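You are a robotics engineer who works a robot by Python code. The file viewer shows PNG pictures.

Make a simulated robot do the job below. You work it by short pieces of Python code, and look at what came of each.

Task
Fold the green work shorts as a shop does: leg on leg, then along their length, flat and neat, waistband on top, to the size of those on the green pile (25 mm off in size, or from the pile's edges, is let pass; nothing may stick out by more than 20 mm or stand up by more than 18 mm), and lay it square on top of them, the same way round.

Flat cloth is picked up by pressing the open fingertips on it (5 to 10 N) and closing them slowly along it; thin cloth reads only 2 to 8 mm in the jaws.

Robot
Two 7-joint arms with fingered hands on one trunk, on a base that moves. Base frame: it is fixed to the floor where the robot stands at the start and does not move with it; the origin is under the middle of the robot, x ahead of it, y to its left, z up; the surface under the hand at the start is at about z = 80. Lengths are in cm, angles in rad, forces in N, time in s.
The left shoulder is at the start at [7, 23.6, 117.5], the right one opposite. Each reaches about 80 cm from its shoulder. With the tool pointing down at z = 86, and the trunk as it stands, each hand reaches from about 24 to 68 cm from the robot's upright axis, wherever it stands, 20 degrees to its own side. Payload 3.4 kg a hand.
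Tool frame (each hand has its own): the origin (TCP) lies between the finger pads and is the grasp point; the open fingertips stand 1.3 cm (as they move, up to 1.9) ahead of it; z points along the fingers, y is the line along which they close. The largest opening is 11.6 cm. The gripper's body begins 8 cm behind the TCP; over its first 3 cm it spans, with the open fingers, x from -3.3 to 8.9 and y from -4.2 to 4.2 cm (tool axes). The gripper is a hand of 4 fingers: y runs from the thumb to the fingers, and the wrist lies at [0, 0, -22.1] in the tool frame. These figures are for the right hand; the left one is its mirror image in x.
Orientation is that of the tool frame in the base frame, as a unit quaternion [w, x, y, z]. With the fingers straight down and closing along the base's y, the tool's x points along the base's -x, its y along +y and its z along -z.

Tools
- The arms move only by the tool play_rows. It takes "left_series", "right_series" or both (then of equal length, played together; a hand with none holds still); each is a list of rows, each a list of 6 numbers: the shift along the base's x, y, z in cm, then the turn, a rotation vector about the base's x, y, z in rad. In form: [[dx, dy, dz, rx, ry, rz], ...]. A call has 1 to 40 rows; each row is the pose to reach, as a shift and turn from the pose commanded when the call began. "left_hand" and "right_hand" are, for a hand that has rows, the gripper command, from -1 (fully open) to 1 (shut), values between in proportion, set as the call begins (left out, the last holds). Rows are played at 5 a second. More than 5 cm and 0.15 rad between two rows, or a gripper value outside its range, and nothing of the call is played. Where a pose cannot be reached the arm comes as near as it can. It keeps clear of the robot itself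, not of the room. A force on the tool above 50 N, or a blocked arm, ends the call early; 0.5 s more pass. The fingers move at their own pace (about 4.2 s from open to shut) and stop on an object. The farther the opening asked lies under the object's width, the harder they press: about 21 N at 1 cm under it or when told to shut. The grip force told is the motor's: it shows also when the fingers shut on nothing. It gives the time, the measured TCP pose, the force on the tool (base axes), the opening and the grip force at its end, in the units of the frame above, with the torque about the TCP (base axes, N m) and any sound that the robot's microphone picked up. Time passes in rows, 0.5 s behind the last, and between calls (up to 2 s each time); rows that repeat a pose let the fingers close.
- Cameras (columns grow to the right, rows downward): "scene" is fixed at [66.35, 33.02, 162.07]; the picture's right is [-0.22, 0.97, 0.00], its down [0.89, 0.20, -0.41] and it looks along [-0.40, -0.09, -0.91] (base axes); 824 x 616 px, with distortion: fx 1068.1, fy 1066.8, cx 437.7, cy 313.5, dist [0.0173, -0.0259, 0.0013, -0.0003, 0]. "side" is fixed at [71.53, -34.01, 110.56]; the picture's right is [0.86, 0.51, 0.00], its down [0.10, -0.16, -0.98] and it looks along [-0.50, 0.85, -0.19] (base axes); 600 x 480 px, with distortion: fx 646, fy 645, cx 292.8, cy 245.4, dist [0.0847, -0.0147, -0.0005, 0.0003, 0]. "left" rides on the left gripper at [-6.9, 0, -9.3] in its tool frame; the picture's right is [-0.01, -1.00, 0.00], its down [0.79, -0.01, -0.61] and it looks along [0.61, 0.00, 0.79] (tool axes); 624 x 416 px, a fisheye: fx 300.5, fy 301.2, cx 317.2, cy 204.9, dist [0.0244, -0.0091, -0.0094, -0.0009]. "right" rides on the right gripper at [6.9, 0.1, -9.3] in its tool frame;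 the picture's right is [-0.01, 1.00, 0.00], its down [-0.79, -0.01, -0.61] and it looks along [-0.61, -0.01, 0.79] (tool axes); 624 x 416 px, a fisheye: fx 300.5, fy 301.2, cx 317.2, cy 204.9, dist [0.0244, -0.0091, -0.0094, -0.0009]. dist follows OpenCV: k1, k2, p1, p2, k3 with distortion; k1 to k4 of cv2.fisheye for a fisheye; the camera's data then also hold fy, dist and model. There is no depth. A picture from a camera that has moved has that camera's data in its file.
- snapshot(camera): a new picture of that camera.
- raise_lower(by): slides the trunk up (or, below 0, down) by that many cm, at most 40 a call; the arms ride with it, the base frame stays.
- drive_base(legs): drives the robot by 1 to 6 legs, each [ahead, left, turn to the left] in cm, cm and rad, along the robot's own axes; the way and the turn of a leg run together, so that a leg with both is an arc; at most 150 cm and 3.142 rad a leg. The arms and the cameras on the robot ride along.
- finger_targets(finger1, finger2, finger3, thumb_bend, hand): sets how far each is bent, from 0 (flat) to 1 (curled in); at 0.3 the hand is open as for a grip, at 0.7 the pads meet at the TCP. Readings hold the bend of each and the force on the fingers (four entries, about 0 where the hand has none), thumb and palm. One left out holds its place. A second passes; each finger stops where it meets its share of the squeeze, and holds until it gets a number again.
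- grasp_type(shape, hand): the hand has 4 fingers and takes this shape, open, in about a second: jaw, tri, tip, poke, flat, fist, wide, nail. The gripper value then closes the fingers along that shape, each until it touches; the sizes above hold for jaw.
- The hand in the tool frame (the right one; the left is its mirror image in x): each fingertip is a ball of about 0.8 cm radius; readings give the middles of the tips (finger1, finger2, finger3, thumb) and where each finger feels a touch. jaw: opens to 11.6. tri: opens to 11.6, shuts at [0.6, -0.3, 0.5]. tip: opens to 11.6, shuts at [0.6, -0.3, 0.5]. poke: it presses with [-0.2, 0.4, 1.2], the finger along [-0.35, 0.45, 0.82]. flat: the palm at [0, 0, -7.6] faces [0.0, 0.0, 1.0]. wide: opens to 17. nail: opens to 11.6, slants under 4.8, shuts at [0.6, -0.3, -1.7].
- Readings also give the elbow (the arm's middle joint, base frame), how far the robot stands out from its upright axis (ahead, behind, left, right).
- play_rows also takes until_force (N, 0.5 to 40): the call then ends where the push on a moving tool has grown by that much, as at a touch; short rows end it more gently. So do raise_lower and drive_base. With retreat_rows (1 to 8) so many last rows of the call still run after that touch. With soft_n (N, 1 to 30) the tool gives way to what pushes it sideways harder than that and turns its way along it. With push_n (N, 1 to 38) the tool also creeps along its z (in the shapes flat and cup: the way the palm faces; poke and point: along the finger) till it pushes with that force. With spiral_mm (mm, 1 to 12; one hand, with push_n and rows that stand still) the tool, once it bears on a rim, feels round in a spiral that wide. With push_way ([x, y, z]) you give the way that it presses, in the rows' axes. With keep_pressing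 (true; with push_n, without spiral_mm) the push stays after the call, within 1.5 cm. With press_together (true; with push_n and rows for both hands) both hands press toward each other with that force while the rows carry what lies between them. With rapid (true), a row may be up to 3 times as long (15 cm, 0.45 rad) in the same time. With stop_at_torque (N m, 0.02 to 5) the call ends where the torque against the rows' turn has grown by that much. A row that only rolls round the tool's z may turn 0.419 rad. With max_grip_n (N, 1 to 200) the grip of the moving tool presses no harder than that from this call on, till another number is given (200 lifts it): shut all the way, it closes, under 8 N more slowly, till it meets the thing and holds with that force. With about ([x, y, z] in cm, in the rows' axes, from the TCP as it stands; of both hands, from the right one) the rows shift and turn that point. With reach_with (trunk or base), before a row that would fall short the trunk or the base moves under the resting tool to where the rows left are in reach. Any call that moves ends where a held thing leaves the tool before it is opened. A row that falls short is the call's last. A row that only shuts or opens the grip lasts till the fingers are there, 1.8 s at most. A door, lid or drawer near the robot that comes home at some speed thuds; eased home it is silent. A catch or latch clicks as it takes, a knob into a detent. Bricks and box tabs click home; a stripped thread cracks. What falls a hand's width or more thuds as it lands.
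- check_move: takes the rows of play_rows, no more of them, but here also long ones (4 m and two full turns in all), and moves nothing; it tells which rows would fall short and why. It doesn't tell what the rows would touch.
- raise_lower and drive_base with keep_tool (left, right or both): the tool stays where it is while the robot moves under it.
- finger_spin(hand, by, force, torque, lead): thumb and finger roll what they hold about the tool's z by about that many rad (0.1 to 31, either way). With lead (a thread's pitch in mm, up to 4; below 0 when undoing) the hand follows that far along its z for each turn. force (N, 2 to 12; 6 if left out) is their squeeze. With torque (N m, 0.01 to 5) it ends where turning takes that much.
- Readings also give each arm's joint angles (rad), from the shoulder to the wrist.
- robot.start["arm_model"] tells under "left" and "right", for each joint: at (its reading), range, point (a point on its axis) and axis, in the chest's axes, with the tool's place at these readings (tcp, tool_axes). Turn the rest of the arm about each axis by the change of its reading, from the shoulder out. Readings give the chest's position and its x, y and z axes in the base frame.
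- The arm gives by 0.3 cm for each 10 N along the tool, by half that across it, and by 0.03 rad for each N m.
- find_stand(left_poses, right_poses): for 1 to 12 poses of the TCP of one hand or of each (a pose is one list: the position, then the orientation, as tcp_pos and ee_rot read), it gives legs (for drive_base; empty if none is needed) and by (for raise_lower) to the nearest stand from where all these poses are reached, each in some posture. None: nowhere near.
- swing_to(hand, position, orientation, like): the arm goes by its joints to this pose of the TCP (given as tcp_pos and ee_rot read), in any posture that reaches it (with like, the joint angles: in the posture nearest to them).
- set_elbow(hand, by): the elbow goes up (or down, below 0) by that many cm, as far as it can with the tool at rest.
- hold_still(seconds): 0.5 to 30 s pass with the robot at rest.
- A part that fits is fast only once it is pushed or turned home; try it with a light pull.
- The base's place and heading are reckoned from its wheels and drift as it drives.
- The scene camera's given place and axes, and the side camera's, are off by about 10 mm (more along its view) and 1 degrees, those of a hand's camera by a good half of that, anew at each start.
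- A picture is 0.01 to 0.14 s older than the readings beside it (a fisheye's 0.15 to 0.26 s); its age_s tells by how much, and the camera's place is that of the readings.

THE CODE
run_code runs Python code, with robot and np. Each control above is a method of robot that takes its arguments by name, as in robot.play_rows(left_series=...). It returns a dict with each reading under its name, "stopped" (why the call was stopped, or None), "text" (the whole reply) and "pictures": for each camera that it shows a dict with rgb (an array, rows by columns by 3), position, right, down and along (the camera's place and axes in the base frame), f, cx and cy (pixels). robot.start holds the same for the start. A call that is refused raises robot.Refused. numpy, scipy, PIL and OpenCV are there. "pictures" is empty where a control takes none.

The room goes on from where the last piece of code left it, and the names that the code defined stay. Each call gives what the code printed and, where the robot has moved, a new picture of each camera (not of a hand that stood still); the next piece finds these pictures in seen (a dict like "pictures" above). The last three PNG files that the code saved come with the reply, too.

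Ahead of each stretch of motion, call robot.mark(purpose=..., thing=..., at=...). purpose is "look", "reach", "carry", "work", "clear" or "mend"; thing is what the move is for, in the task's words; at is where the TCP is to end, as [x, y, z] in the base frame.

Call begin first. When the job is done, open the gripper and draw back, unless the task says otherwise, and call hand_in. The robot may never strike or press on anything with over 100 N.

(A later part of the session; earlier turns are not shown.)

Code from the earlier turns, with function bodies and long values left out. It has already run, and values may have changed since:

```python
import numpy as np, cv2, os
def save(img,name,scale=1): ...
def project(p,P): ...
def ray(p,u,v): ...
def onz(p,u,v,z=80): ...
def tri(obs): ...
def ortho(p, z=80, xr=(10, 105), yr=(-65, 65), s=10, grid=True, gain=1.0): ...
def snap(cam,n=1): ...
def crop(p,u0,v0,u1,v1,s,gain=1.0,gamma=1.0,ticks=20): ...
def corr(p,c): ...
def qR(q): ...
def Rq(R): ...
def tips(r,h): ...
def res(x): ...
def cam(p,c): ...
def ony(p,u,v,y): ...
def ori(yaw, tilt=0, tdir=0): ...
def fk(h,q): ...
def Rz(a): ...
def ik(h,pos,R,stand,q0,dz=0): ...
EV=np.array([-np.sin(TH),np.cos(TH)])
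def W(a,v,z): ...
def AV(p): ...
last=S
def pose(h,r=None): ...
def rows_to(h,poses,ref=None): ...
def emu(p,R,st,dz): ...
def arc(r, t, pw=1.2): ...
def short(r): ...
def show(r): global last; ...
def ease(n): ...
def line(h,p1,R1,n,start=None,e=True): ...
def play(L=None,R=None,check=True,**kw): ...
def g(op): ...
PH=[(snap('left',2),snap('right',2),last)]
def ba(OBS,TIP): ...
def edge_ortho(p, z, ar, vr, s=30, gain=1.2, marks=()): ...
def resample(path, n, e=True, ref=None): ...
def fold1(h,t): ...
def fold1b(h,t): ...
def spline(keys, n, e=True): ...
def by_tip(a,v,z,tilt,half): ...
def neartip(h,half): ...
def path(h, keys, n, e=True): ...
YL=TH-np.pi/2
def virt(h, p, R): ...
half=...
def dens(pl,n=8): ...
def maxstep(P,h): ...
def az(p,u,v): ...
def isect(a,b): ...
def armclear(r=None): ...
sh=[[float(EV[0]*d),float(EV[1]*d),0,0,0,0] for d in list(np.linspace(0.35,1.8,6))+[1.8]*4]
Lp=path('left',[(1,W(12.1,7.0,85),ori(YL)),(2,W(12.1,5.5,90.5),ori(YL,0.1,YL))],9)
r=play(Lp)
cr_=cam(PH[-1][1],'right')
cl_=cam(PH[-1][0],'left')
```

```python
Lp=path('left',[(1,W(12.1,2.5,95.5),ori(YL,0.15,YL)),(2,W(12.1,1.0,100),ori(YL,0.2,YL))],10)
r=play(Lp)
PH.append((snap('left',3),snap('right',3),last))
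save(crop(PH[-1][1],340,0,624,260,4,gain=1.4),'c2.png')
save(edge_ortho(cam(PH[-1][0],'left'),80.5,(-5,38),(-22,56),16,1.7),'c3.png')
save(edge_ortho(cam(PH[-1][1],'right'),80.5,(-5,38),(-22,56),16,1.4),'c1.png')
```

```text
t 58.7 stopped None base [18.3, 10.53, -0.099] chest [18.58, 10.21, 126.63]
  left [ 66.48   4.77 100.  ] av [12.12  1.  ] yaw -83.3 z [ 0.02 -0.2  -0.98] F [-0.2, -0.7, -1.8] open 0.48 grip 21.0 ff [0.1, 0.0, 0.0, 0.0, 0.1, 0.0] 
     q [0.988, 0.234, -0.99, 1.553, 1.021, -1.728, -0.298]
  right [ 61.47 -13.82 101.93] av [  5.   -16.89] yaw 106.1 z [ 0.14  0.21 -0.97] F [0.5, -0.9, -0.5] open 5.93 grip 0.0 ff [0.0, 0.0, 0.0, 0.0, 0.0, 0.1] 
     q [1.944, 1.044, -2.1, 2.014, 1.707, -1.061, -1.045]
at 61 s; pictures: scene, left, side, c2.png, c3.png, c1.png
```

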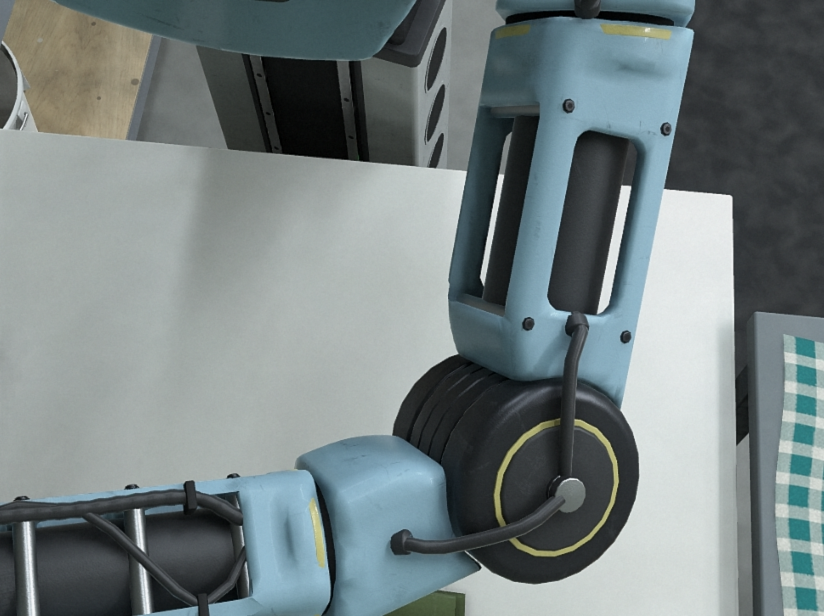

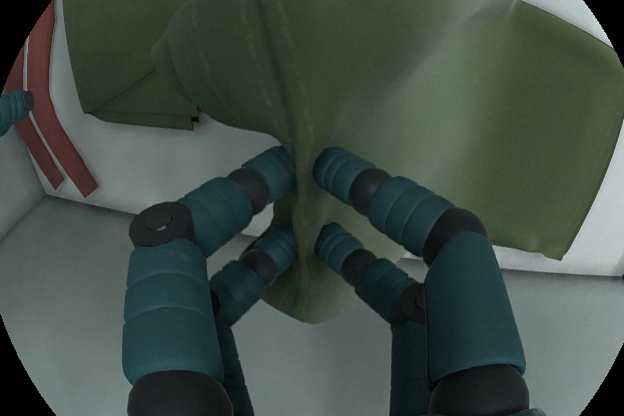

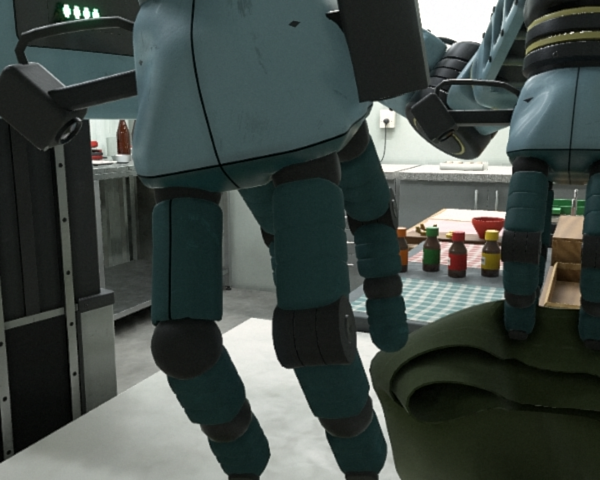

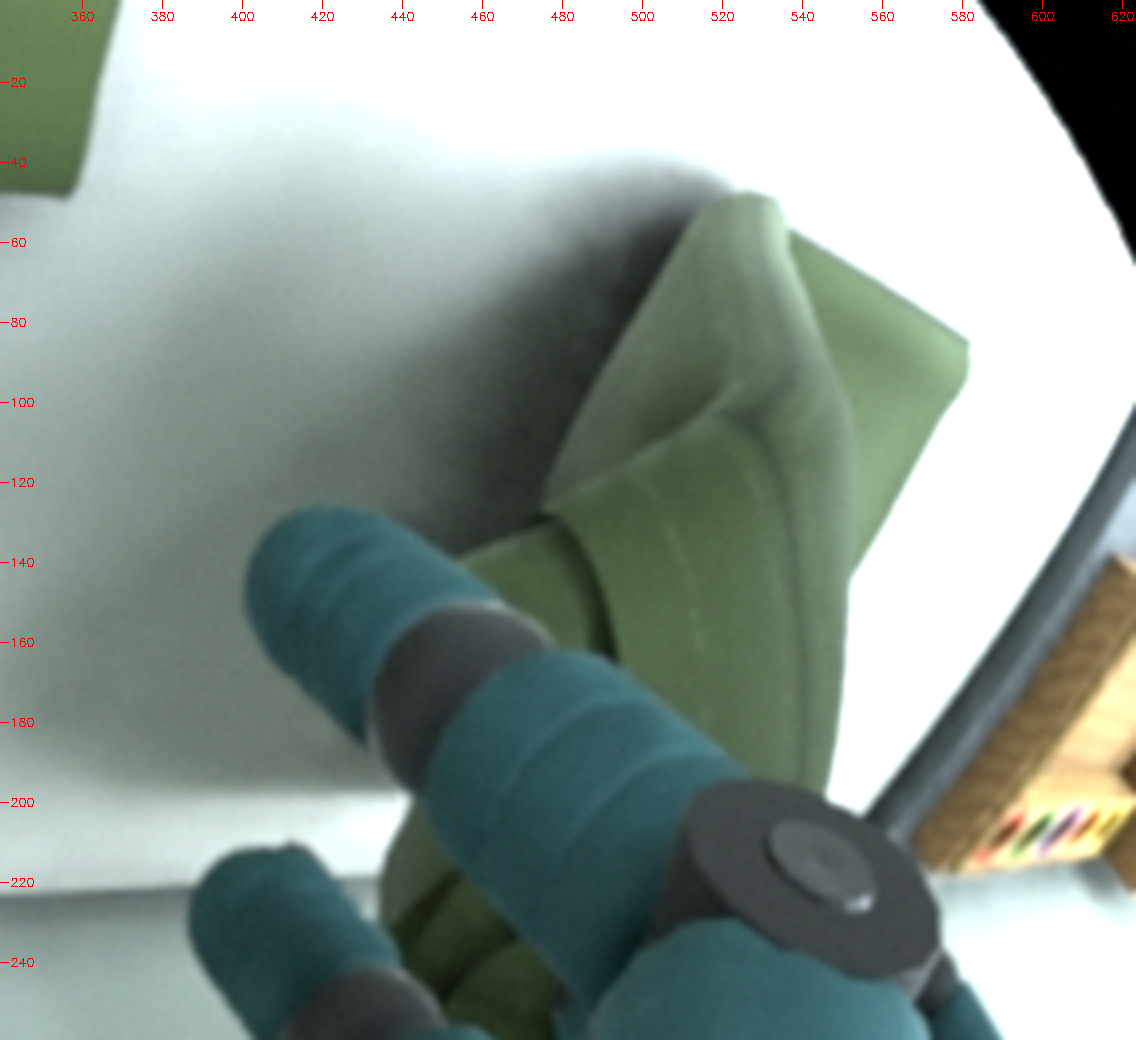

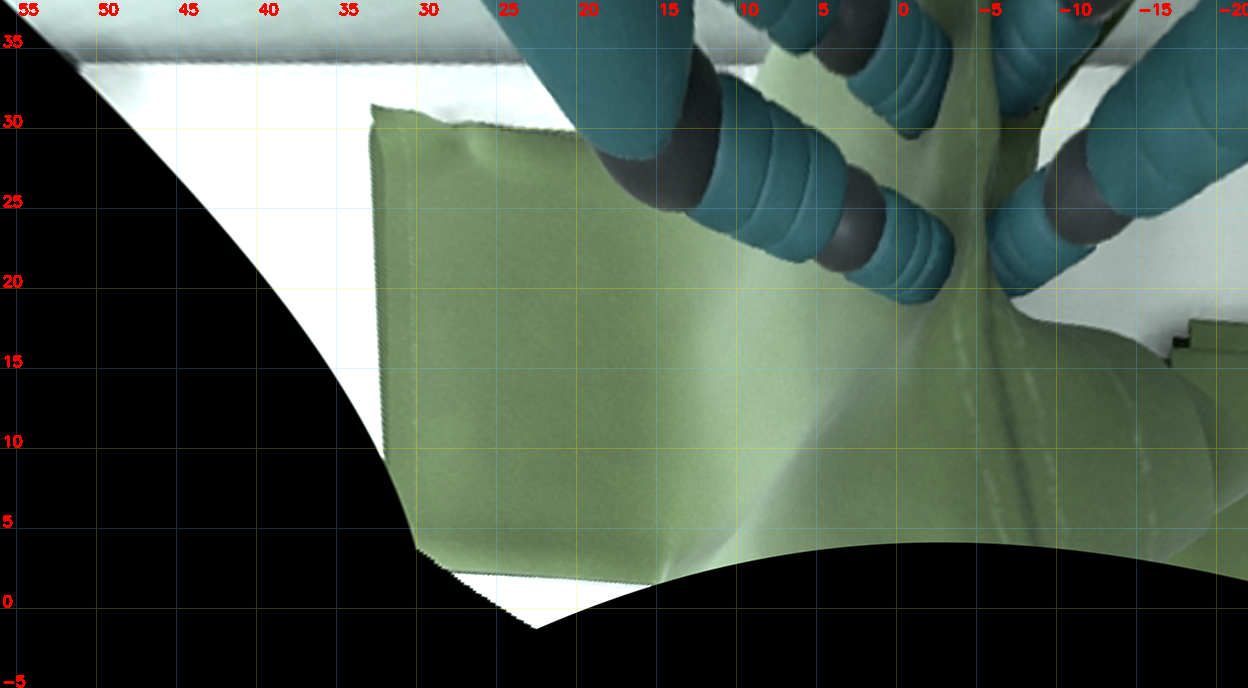

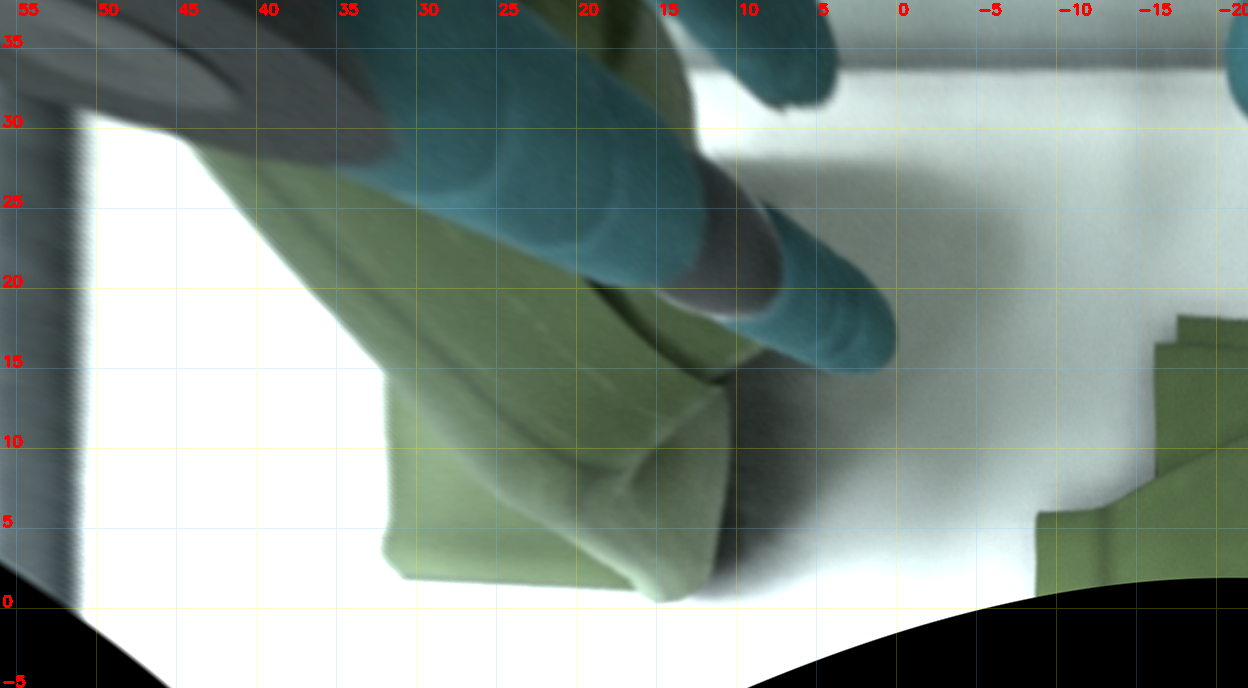

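```python
keys=[(1.1,W(12.05,6.5,101.3),ori(YL+0.01,0.27,YL)),(2.2,W(11.95,12.5,101.3),ori(YL+0.02,0.35,YL))]
for k,t in enumerate([0.62,0.74,0.87,1.0]):
    a,hh=arc(1,t,1.4); keys.append((2.2+1.25*(k+1),W(11.9-0.08*(k+1),12+a*19.6,84.6+hh*17),ori(YL+0.035,0.4+0.03*(k+1),YL+0.035)))
for k in keys: print(k[0],AV(k[1]),k[1][2])
Lp=path('left',keys,24); print(maxstep(Lp,'left'))
r=play(Lp)
PH.append((snap('left',3),snap('right',3),last))
save(crop(PH[-1][1],380,0,624,220,5,gain=1.4),'c2.png')
save(edge_ortho(cam(PH[-1][0],'left'),81,(-5,38),(0,56),20,1.7),'c3.png')
```

```text
1.1 [12.05  6.5 ] 101.3
2.2 [11.95 12.5 ] 101.3
3.45 [11.82 18.53] 98.90523031100547
4.7 [11.74 23.57] 95.28513233114752
5.95 [11.66 28.17] 90.66762142546082
7.2 [11.58 31.6 ] 84.6
(np.float64(1.9868046354433277), 0.027442035132795008)
t 67.0 stopped None base [18.3, 10.53, -0.099] chest [18.49, 10.37, 126.57]
  left [62.43 35.1  84.62] av [11.58 31.6 ] yaw -81.3 z [ 0.07 -0.49 -0.87] F [-0.7, -2.6, 0.3] open 0.51 grip 21.2 ff [0.0, 0.0, 0.1, 0.0, 0.0, 0.0] 
     q [0.103, 1.122, -0.508, 1.717, 1.548, -1.026, -1.162]
  right [ 61.48 -13.7  101.96] av [  5.03 -16.77] yaw 106.0 z [ 0.13  0.21 -0.97] F [0.3, -0.8, -0.6] open 5.93 grip 0.0 ff [0.0, 0.1, 0.0, 0.0, 0.0, 0.1] 
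     q [1.944, 1.04, -2.098, 2.011, 1.709, -1.063, -1.047]
at 68 s; pictures: scene, left, side, c2.png, c3.png
```

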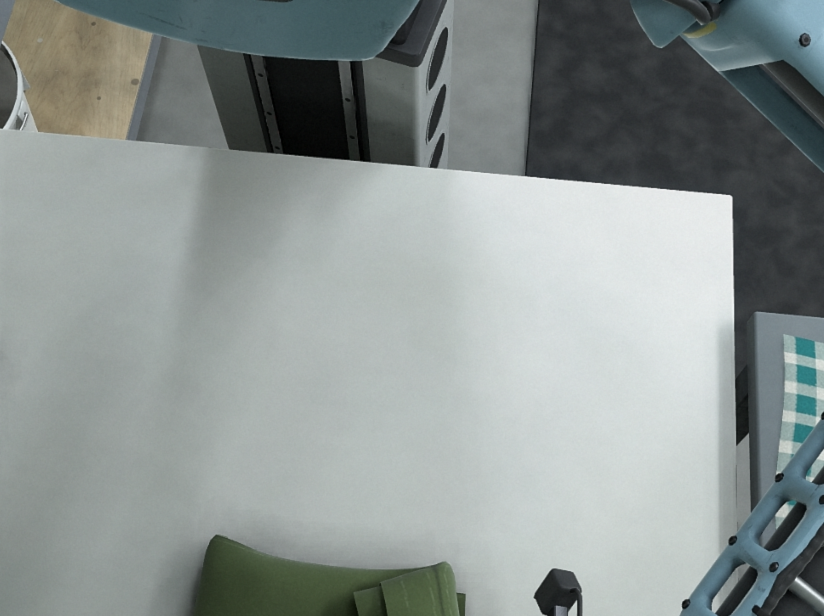

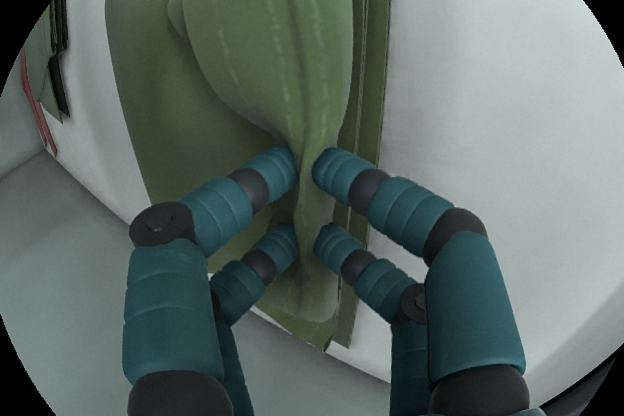

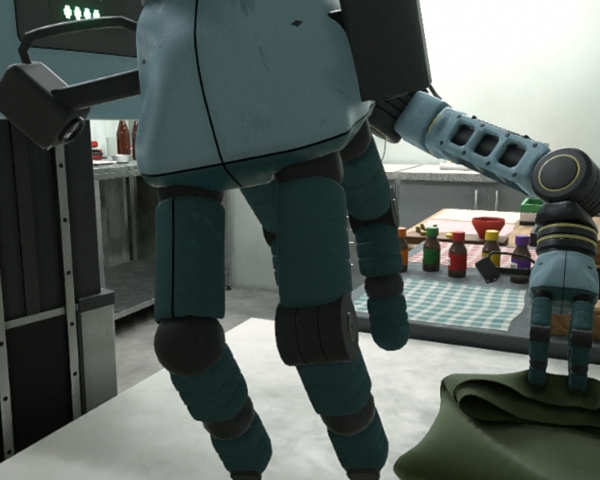

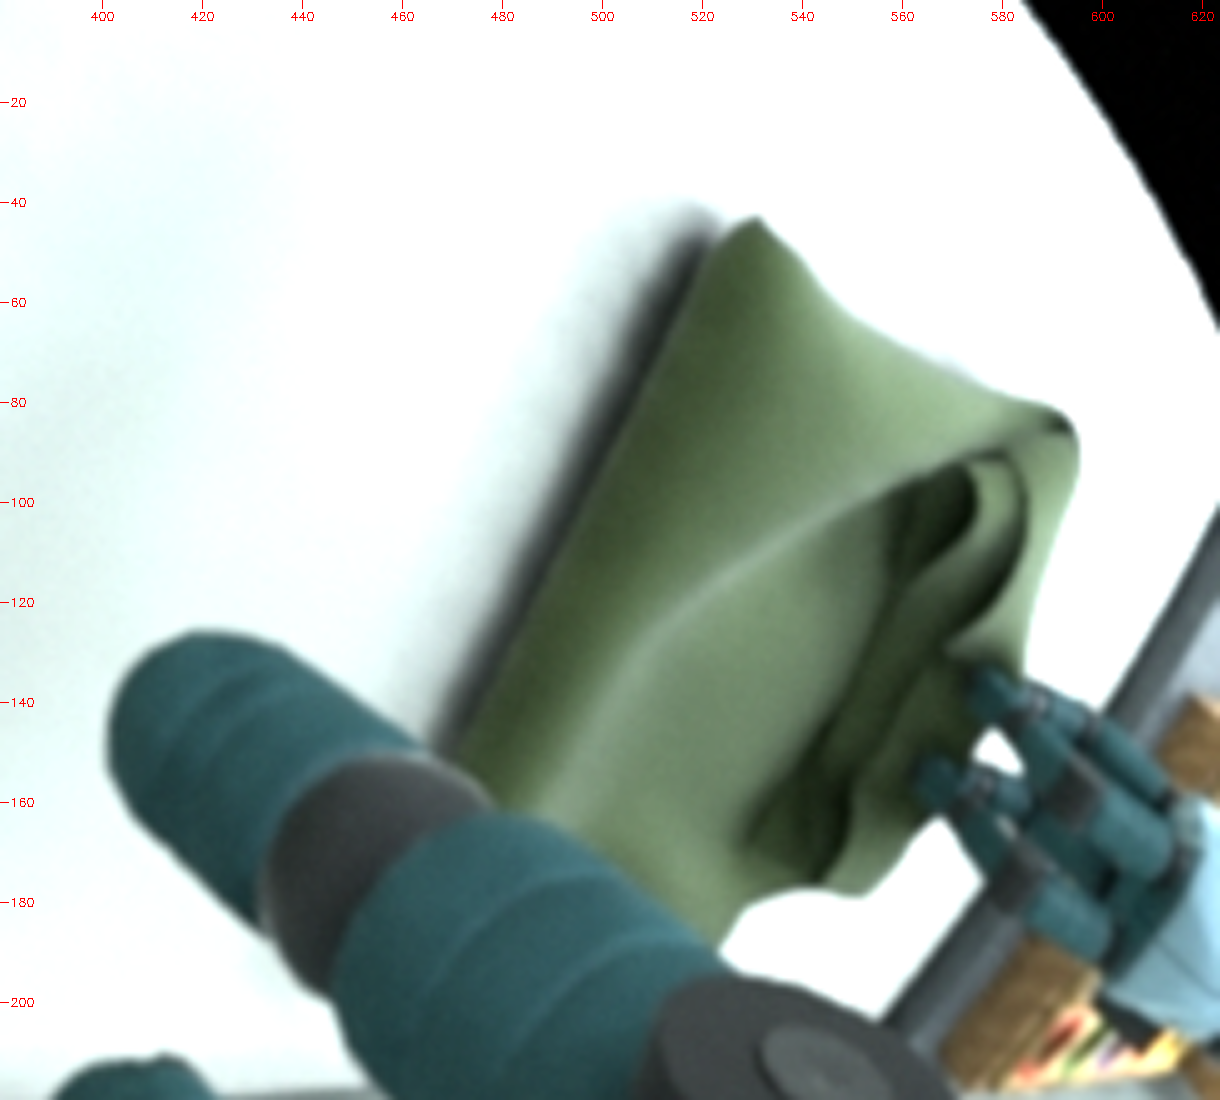

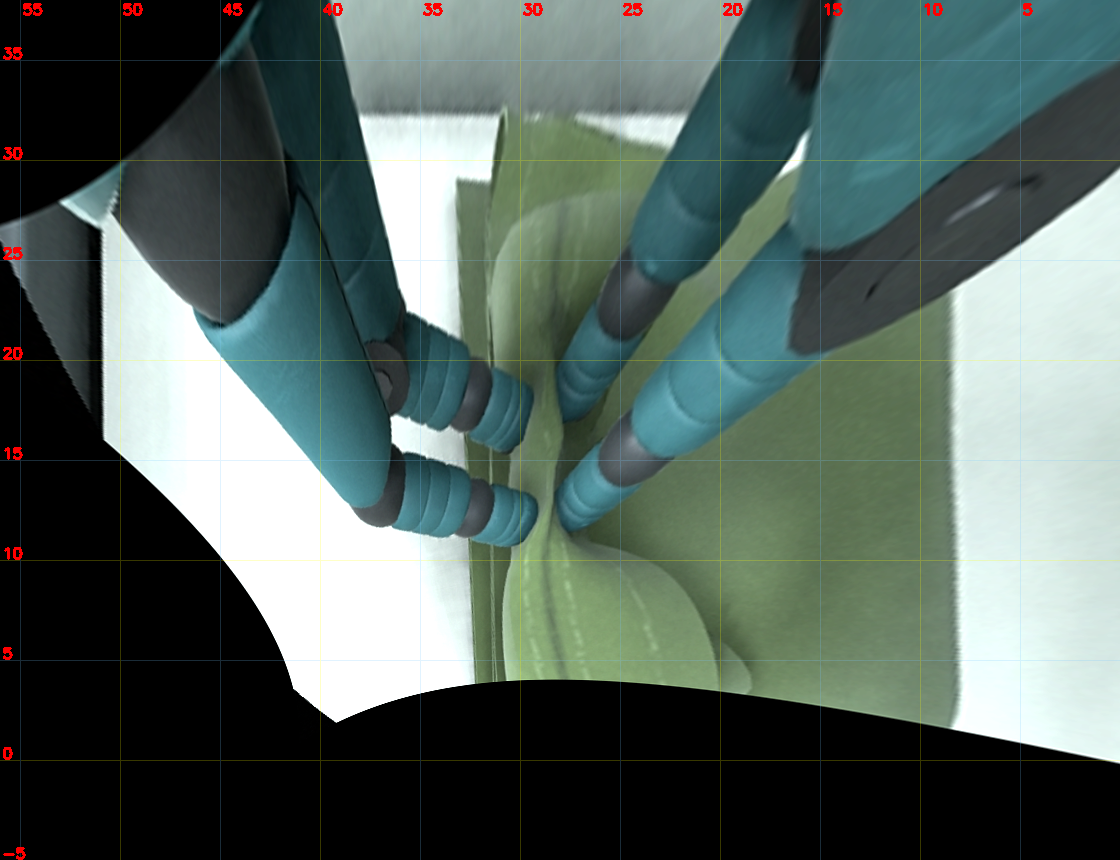

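```python
SC=snap('scene',3); SD=snap('side',3); cs=cam(SC,'scene'); cd=cam(SD,'side'); cr_=cam(PH[-1][1],'right'); cl_=cam(PH[-1][0],'left')
def T(*o):
    X,e=tri(o); return np.r_[AV(X),X[2]],np.round(e,2)
print('fold corner',T((cs,216,535),(cr_,531,43),(cd,394,468)))
print('flap fold corner',T((cs,445,562),(cr_,590,82),(cd,441,378)))
print('flap tip',T((cs,353,592),(cd,457,392)))
save(crop(SC,170,510,500,616,4,gain=1.8),'c1.png'); save(crop(SD,380,340,600,480,5,gain=1.6),'c2.png')
save(edge_ortho(cr_,81.8,(-5,38),(0,56),20,1.4),'c3.png')
```

```text
fold corner (array([-0.28, 12.52, 82.05]), array([0.09, 0.22, 0.17]))
flap fold corner (array([ 0.33, 29.57, 83.22]), array([0.1 , 0.72, 0.68]))
flap tip (array([ 3.27, 23.42, 85.26]), array([0.2, 0.2]))
at 68 s; pictures: c1.png, c2.png, c3.png
```

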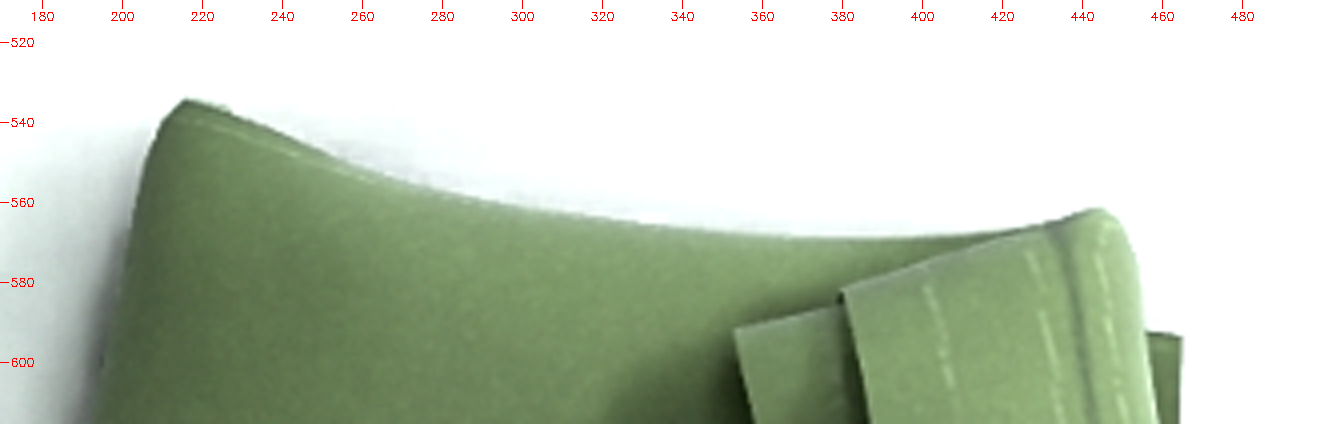

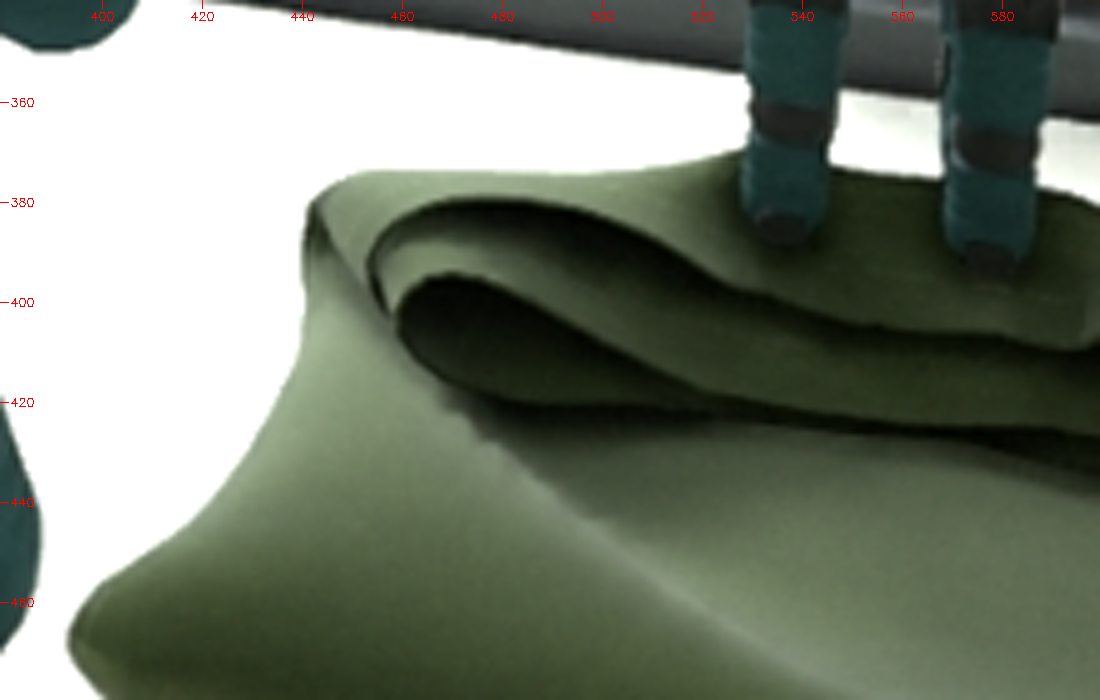

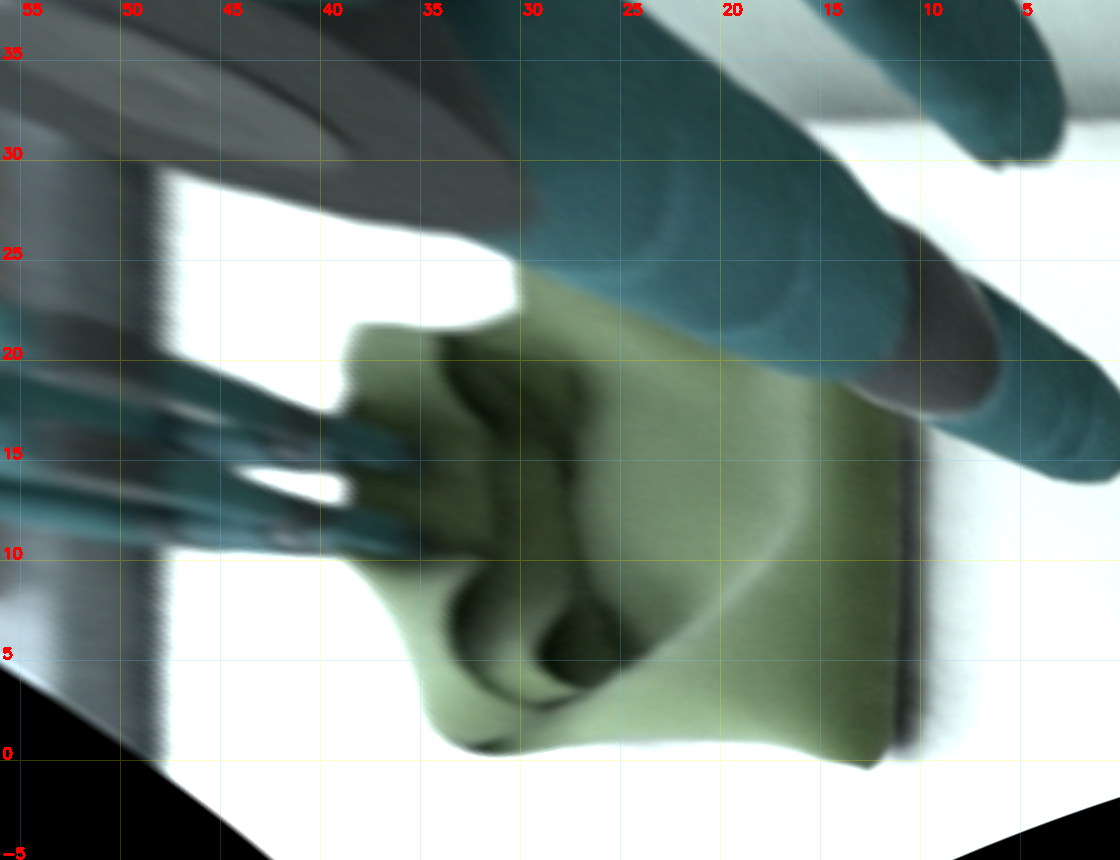

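```python
robot.mark(purpose='clear',thing='green work shorts',at=[float(x) for x in W(10,31,91)])
Lp=path('left',[(1,W(11.58,32.2,85.0),ori(YL+0.035,0.45,YL)),(2,W(11.3,32.5,87.2),ori(YL+0.035,0.3,YL)),(3.2,W(10,31,92),ori(YL+0.035,0.05,YL))],14)
r=play(Lp,left_hand=g(4.0))
PH.append((snap('left',3),snap('right',3),last)); SC=snap('scene',2); SD=snap('side',2)
save(crop(PH[-1][1],380,0,624,220,5,gain=1.4),'c2.png'); save(crop(SD,380,340,600,480,5,gain=1.6),'c1.png')
```

```text
t 71.1 stopped None base [18.3, 10.53, -0.099] chest [18.5, 10.35, 126.57]
  left [60.95 34.35 92.03] av [10.02 31.02] yaw -81.4 z [ 0.01 -0.05 -1.  ] F [0.2, 0.1, 0.1] open 4.12 grip 0.0 ff [0.0, 0.0, 0.1, 0.0, 0.0, 0.0] 
     q [0.415, 1.089, -0.654, 2.037, 1.121, -1.564, -0.611]
  right [ 61.47 -13.72 101.95] av [  5.01 -16.79] yaw 106.1 z [ 0.14  0.21 -0.97] F [0.5, -0.9, -0.5] open 5.93 grip 0.0 ff [0.0, 0.0, 0.0, 0.0, 0.0, 0.0] 
     q [1.944, 1.042, -2.098, 2.011, 1.709, -1.063, -1.047]
at 71 s; pictures: scene, left, side, c2.png, c1.png
```

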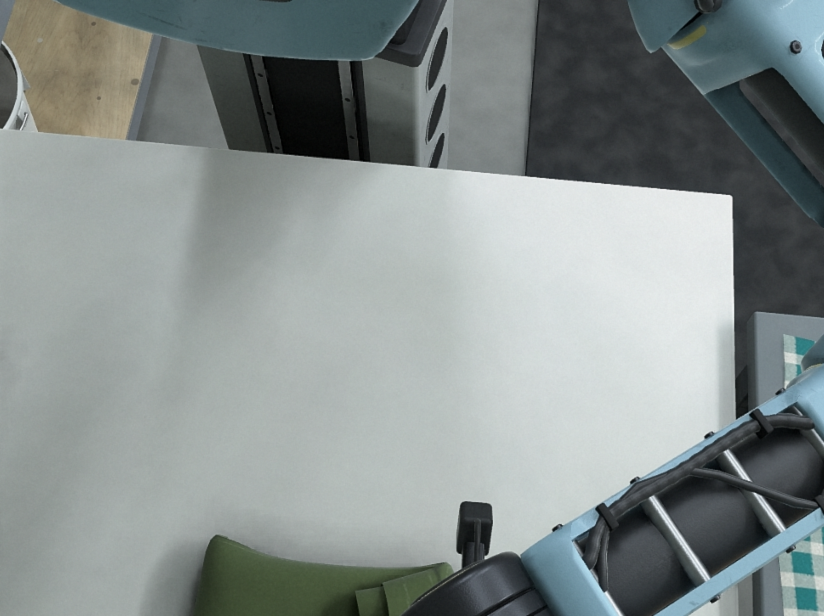

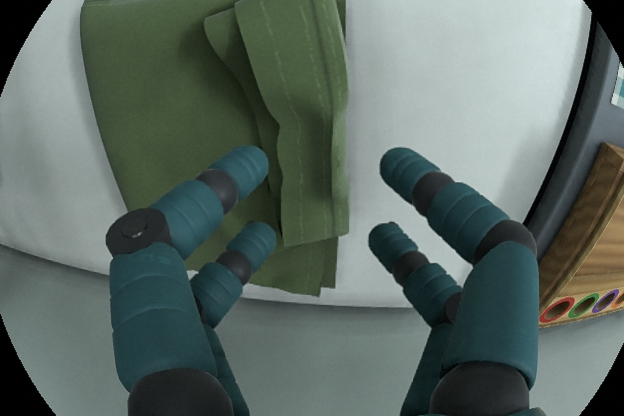

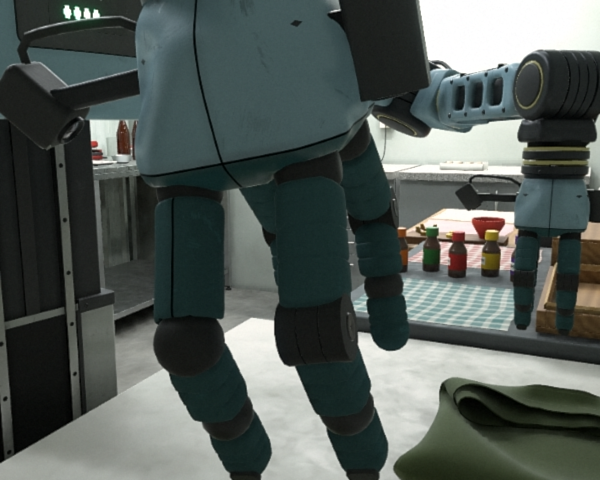

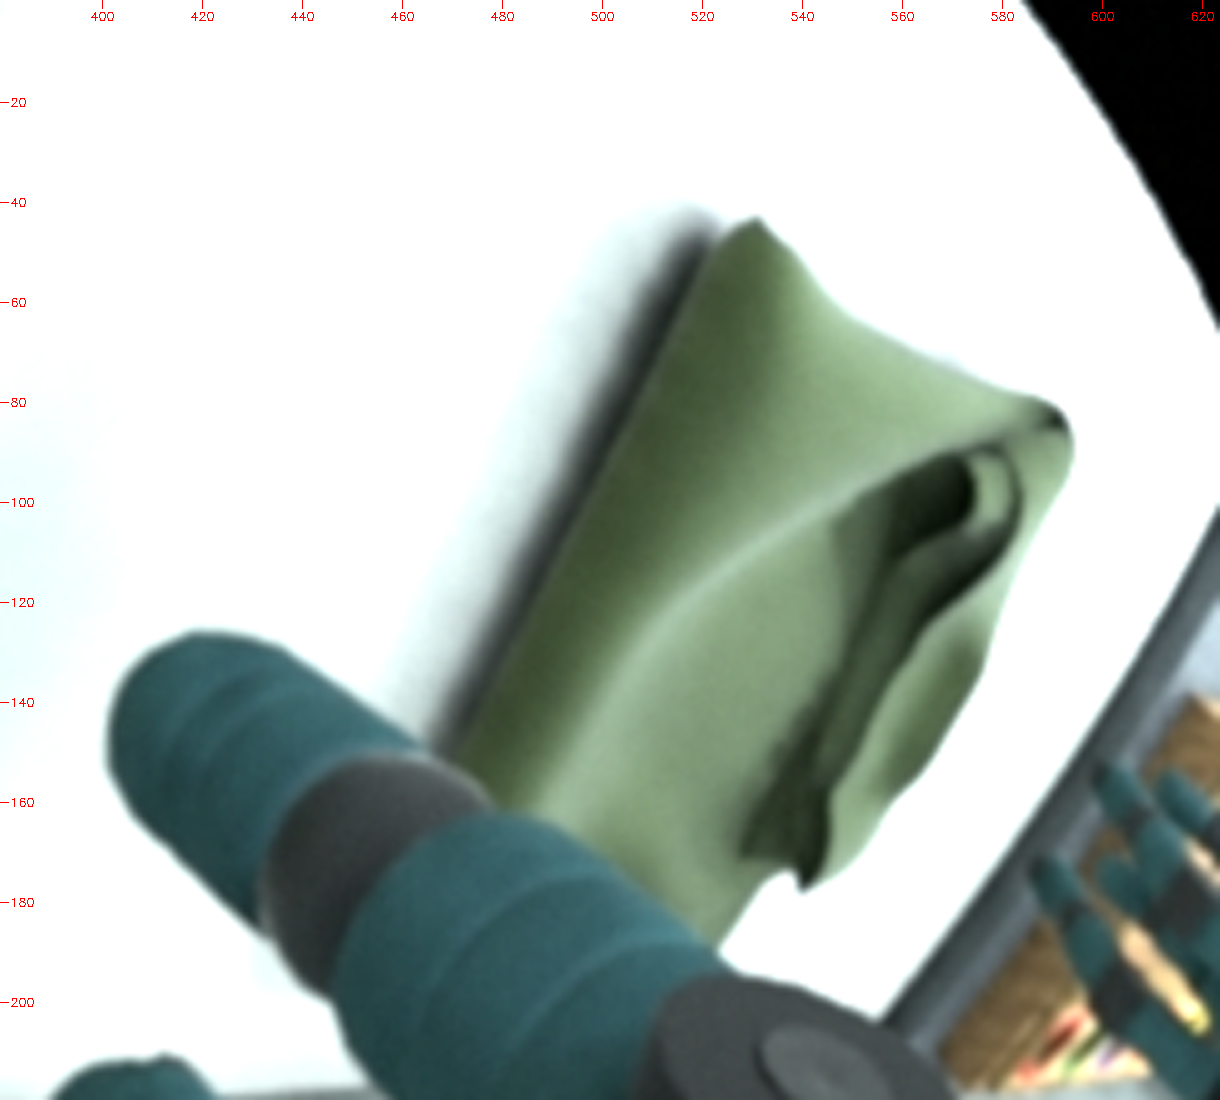

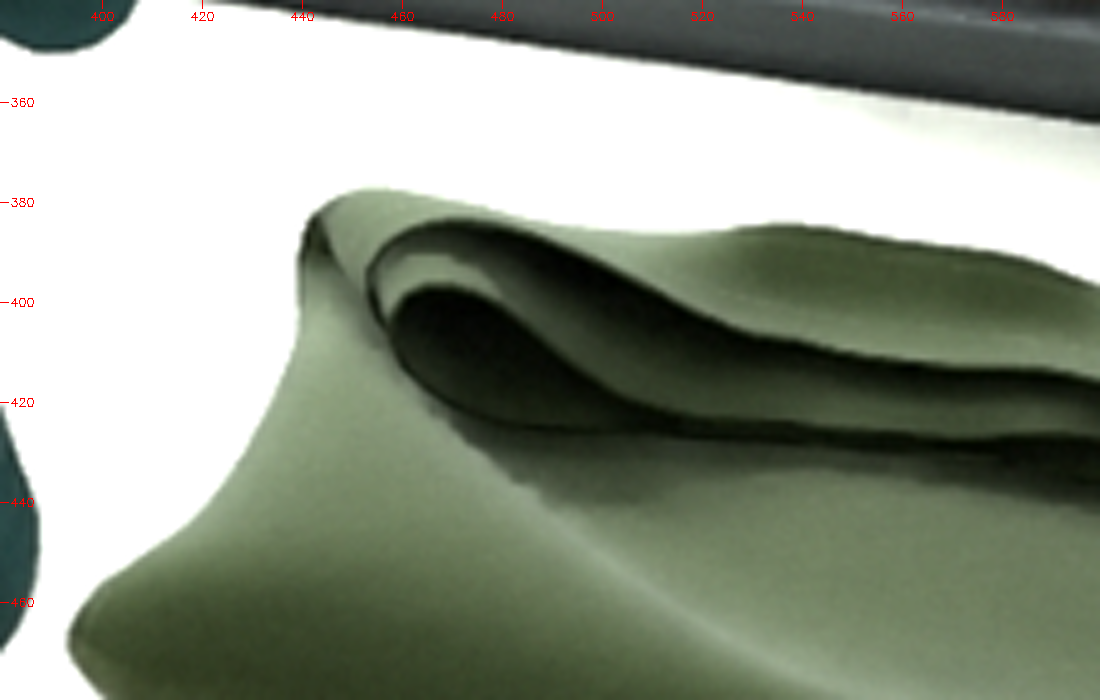

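```python
cs=cam(SC,'scene'); cd=cam(SD,'side'); cr_=cam(PH[-1][1],'right'); cl_=cam(PH[-1][0],'left')
save(crop(PH[-1][0],150,0,400,310,4,gain=1.9),'c1.png')
def curve_match(c1,pts,c2,curve,zr=(80,88)):
    curve=dens(np.array(curve,float),30); out=[]
    for u,v in pts:
        zs=np.arange(*zr,0.05); P=np.array([onz(c1,u,v,z) for z in zs]); uv=project(c2,P)
        d=np.linalg.norm(uv[:,None]-curve[None],axis=2).min(1); i=d.argmin(); out.append([*AV(P[i]),zs[i],d[i]])
    return np.array(out)
print('inner edge low',curve_match(cl_,[(210,35),(222,57),(237,78),(250,105),(258,130)],cd,[(458,408),(465,420),(487,425),(520,426),(560,428),(600,430)]))
print('top edge',curve_match(cl_,[(240,20),(252,60),(266,95),(279,125),(282,170),(283,220)],cd,[(453,394),(460,386),(475,383),(500,391),(525,405),(560,412),(600,415)]))
save(edge_ortho(cl_,82.5,(-3,35),(5,45),26,1.7),'c3.png')
```

```text
inner edge low [[ 4.36 23.64 82.45  0.32]
 [ 5.92 24.21 82.1   0.42]
 [ 7.42 25.09 81.95  0.5 ]
 [ 9.33 25.87 81.95  0.25]
 [11.17 26.34 82.    0.24]]
top edge [[ 3.44 26.38 84.95  0.11]
 [ 5.69 26.93 84.85  0.26]
 [ 8.03 27.43 83.85  0.13]
 [10.29 28.04 83.1   0.22]
 [13.68 28.15 83.15  0.45]
 [16.83 28.36 84.85 20.65]]
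at 71 s; pictures: c1.png, c3.png
```

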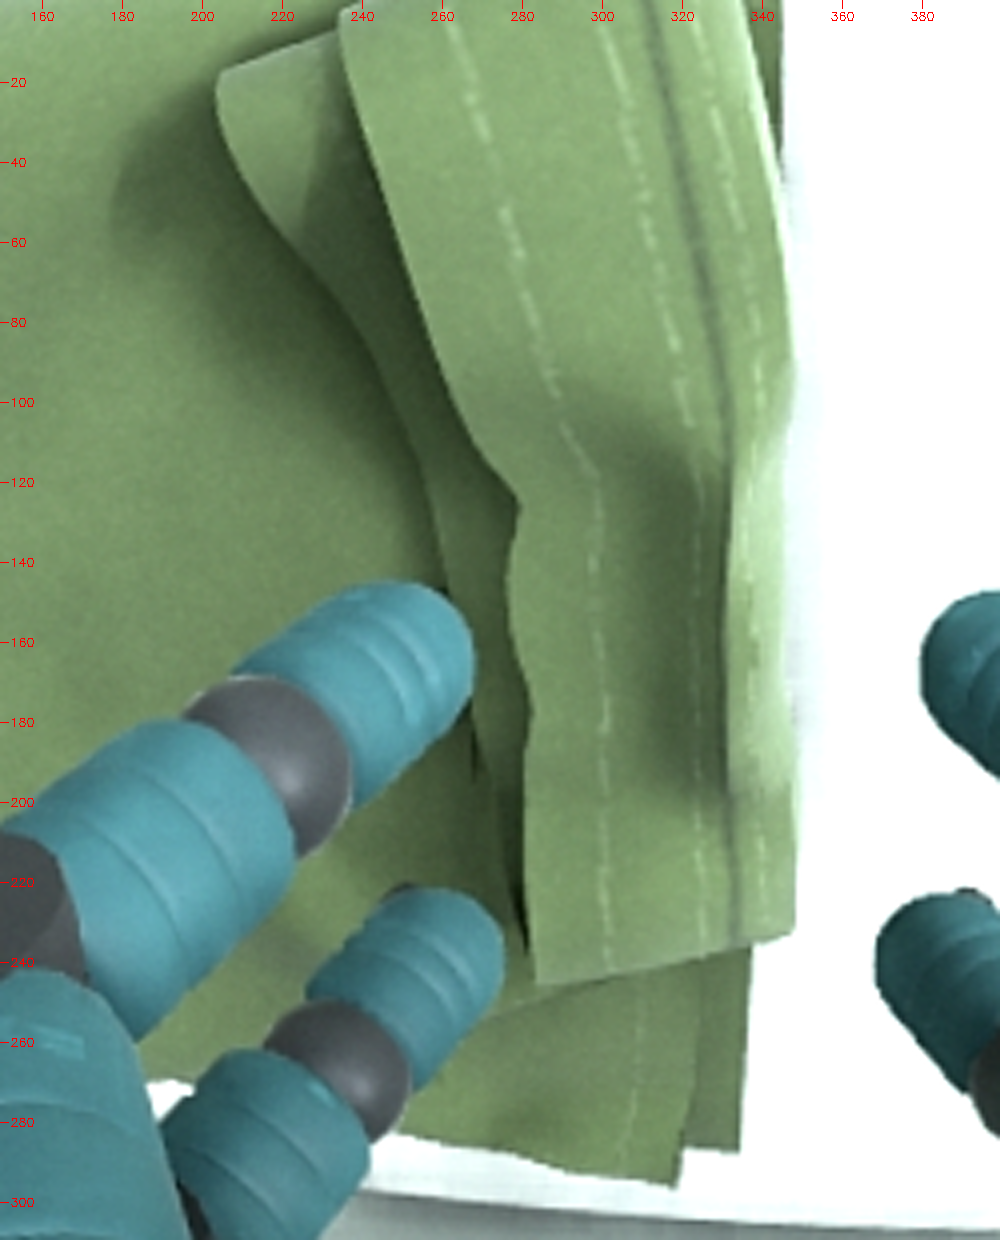

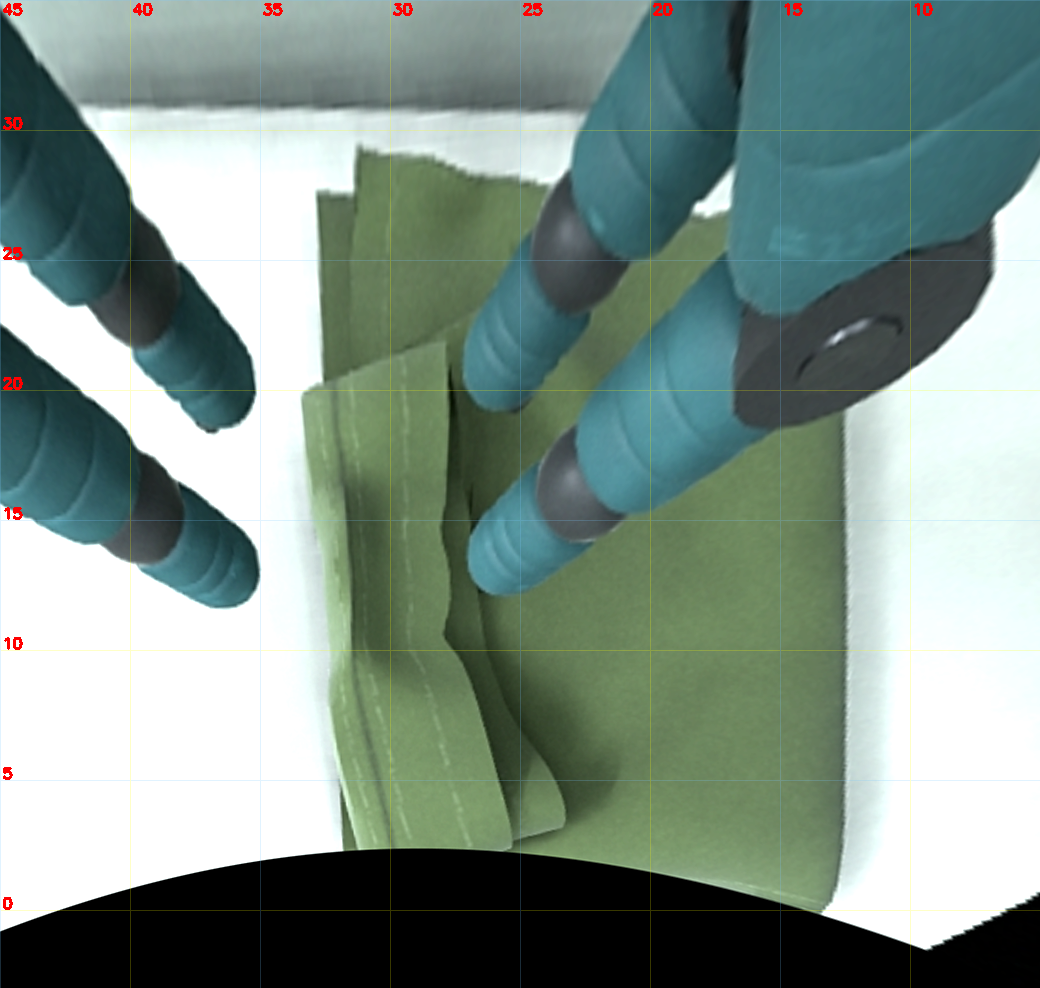

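```python
def by_tip2(a,v,z,tilt,half,yaw=YL+0.035):
    R=ori(yaw,tilt,yaw+np.pi); return W(a,v,z)-R@np.array([0,half,0.5]),R
robot.mark(purpose='work',thing='green work shorts',at=[float(x) for x in by_tip2(9.4,38,82,0.5,4.8)[0]])
keys=[(1.3,*by_tip2(9.6,23.5,86.0,0.33,4.8)),(2.4,*by_tip2(9.5,23.0,82.6,0.5,4.8)),(3.0,*by_tip2(9.4,24.8,82.25,0.52,4.8)),(4.6,*by_tip2(9.2,31,82.25,0.52,4.8)),(6.2,*by_tip2(9.0,37.0,82.1,0.52,4.8))]
Lp=path('left',keys,28); print(maxstep(Lp,'left'))
r=play(Lp,left_hand=g(8.0))
PH.append((snap('left',3),snap('right',3),last)); SC=snap('scene',2); SD=snap('side',2)
save(crop(PH[-1][1],380,0,624,220,5,gain=1.4),'c2.png'); save(crop(SD,380,340,600,480,5,gain=1.6),'c1.png')
```

```text
(np.float64(1.0962251659642366), 0.05743458719713224)
t 77.2 stopped None base [18.3, 10.53, -0.099] chest [18.5, 10.35, 126.57]
  left [58.68 43.98 84.89] av [ 8.87 40.85] yaw -81.6 z [-0.08  0.49 -0.87] F [1.4, 1.7, 0.6] open 7.96 grip 0.1 ff [0.0, 0.0, 0.0, 0.1, 0.1, 0.0] 
     q [0.515, 0.998, -1.018, 1.841, 0.7, -1.785, -0.562]
  right [ 61.47 -13.72 101.96] av [  5.01 -16.79] yaw 106.1 z [ 0.14  0.21 -0.97] F [0.5, -0.7, -0.5] open 5.93 grip 0.1 ff [0.0, 0.0, 0.1, 0.0, 0.1, 0.1] 
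     q [1.944, 1.042, -2.098, 2.011, 1.709, -1.063, -1.047]
at 77 s; pictures: scene, left, side, c2.png, c1.png
```

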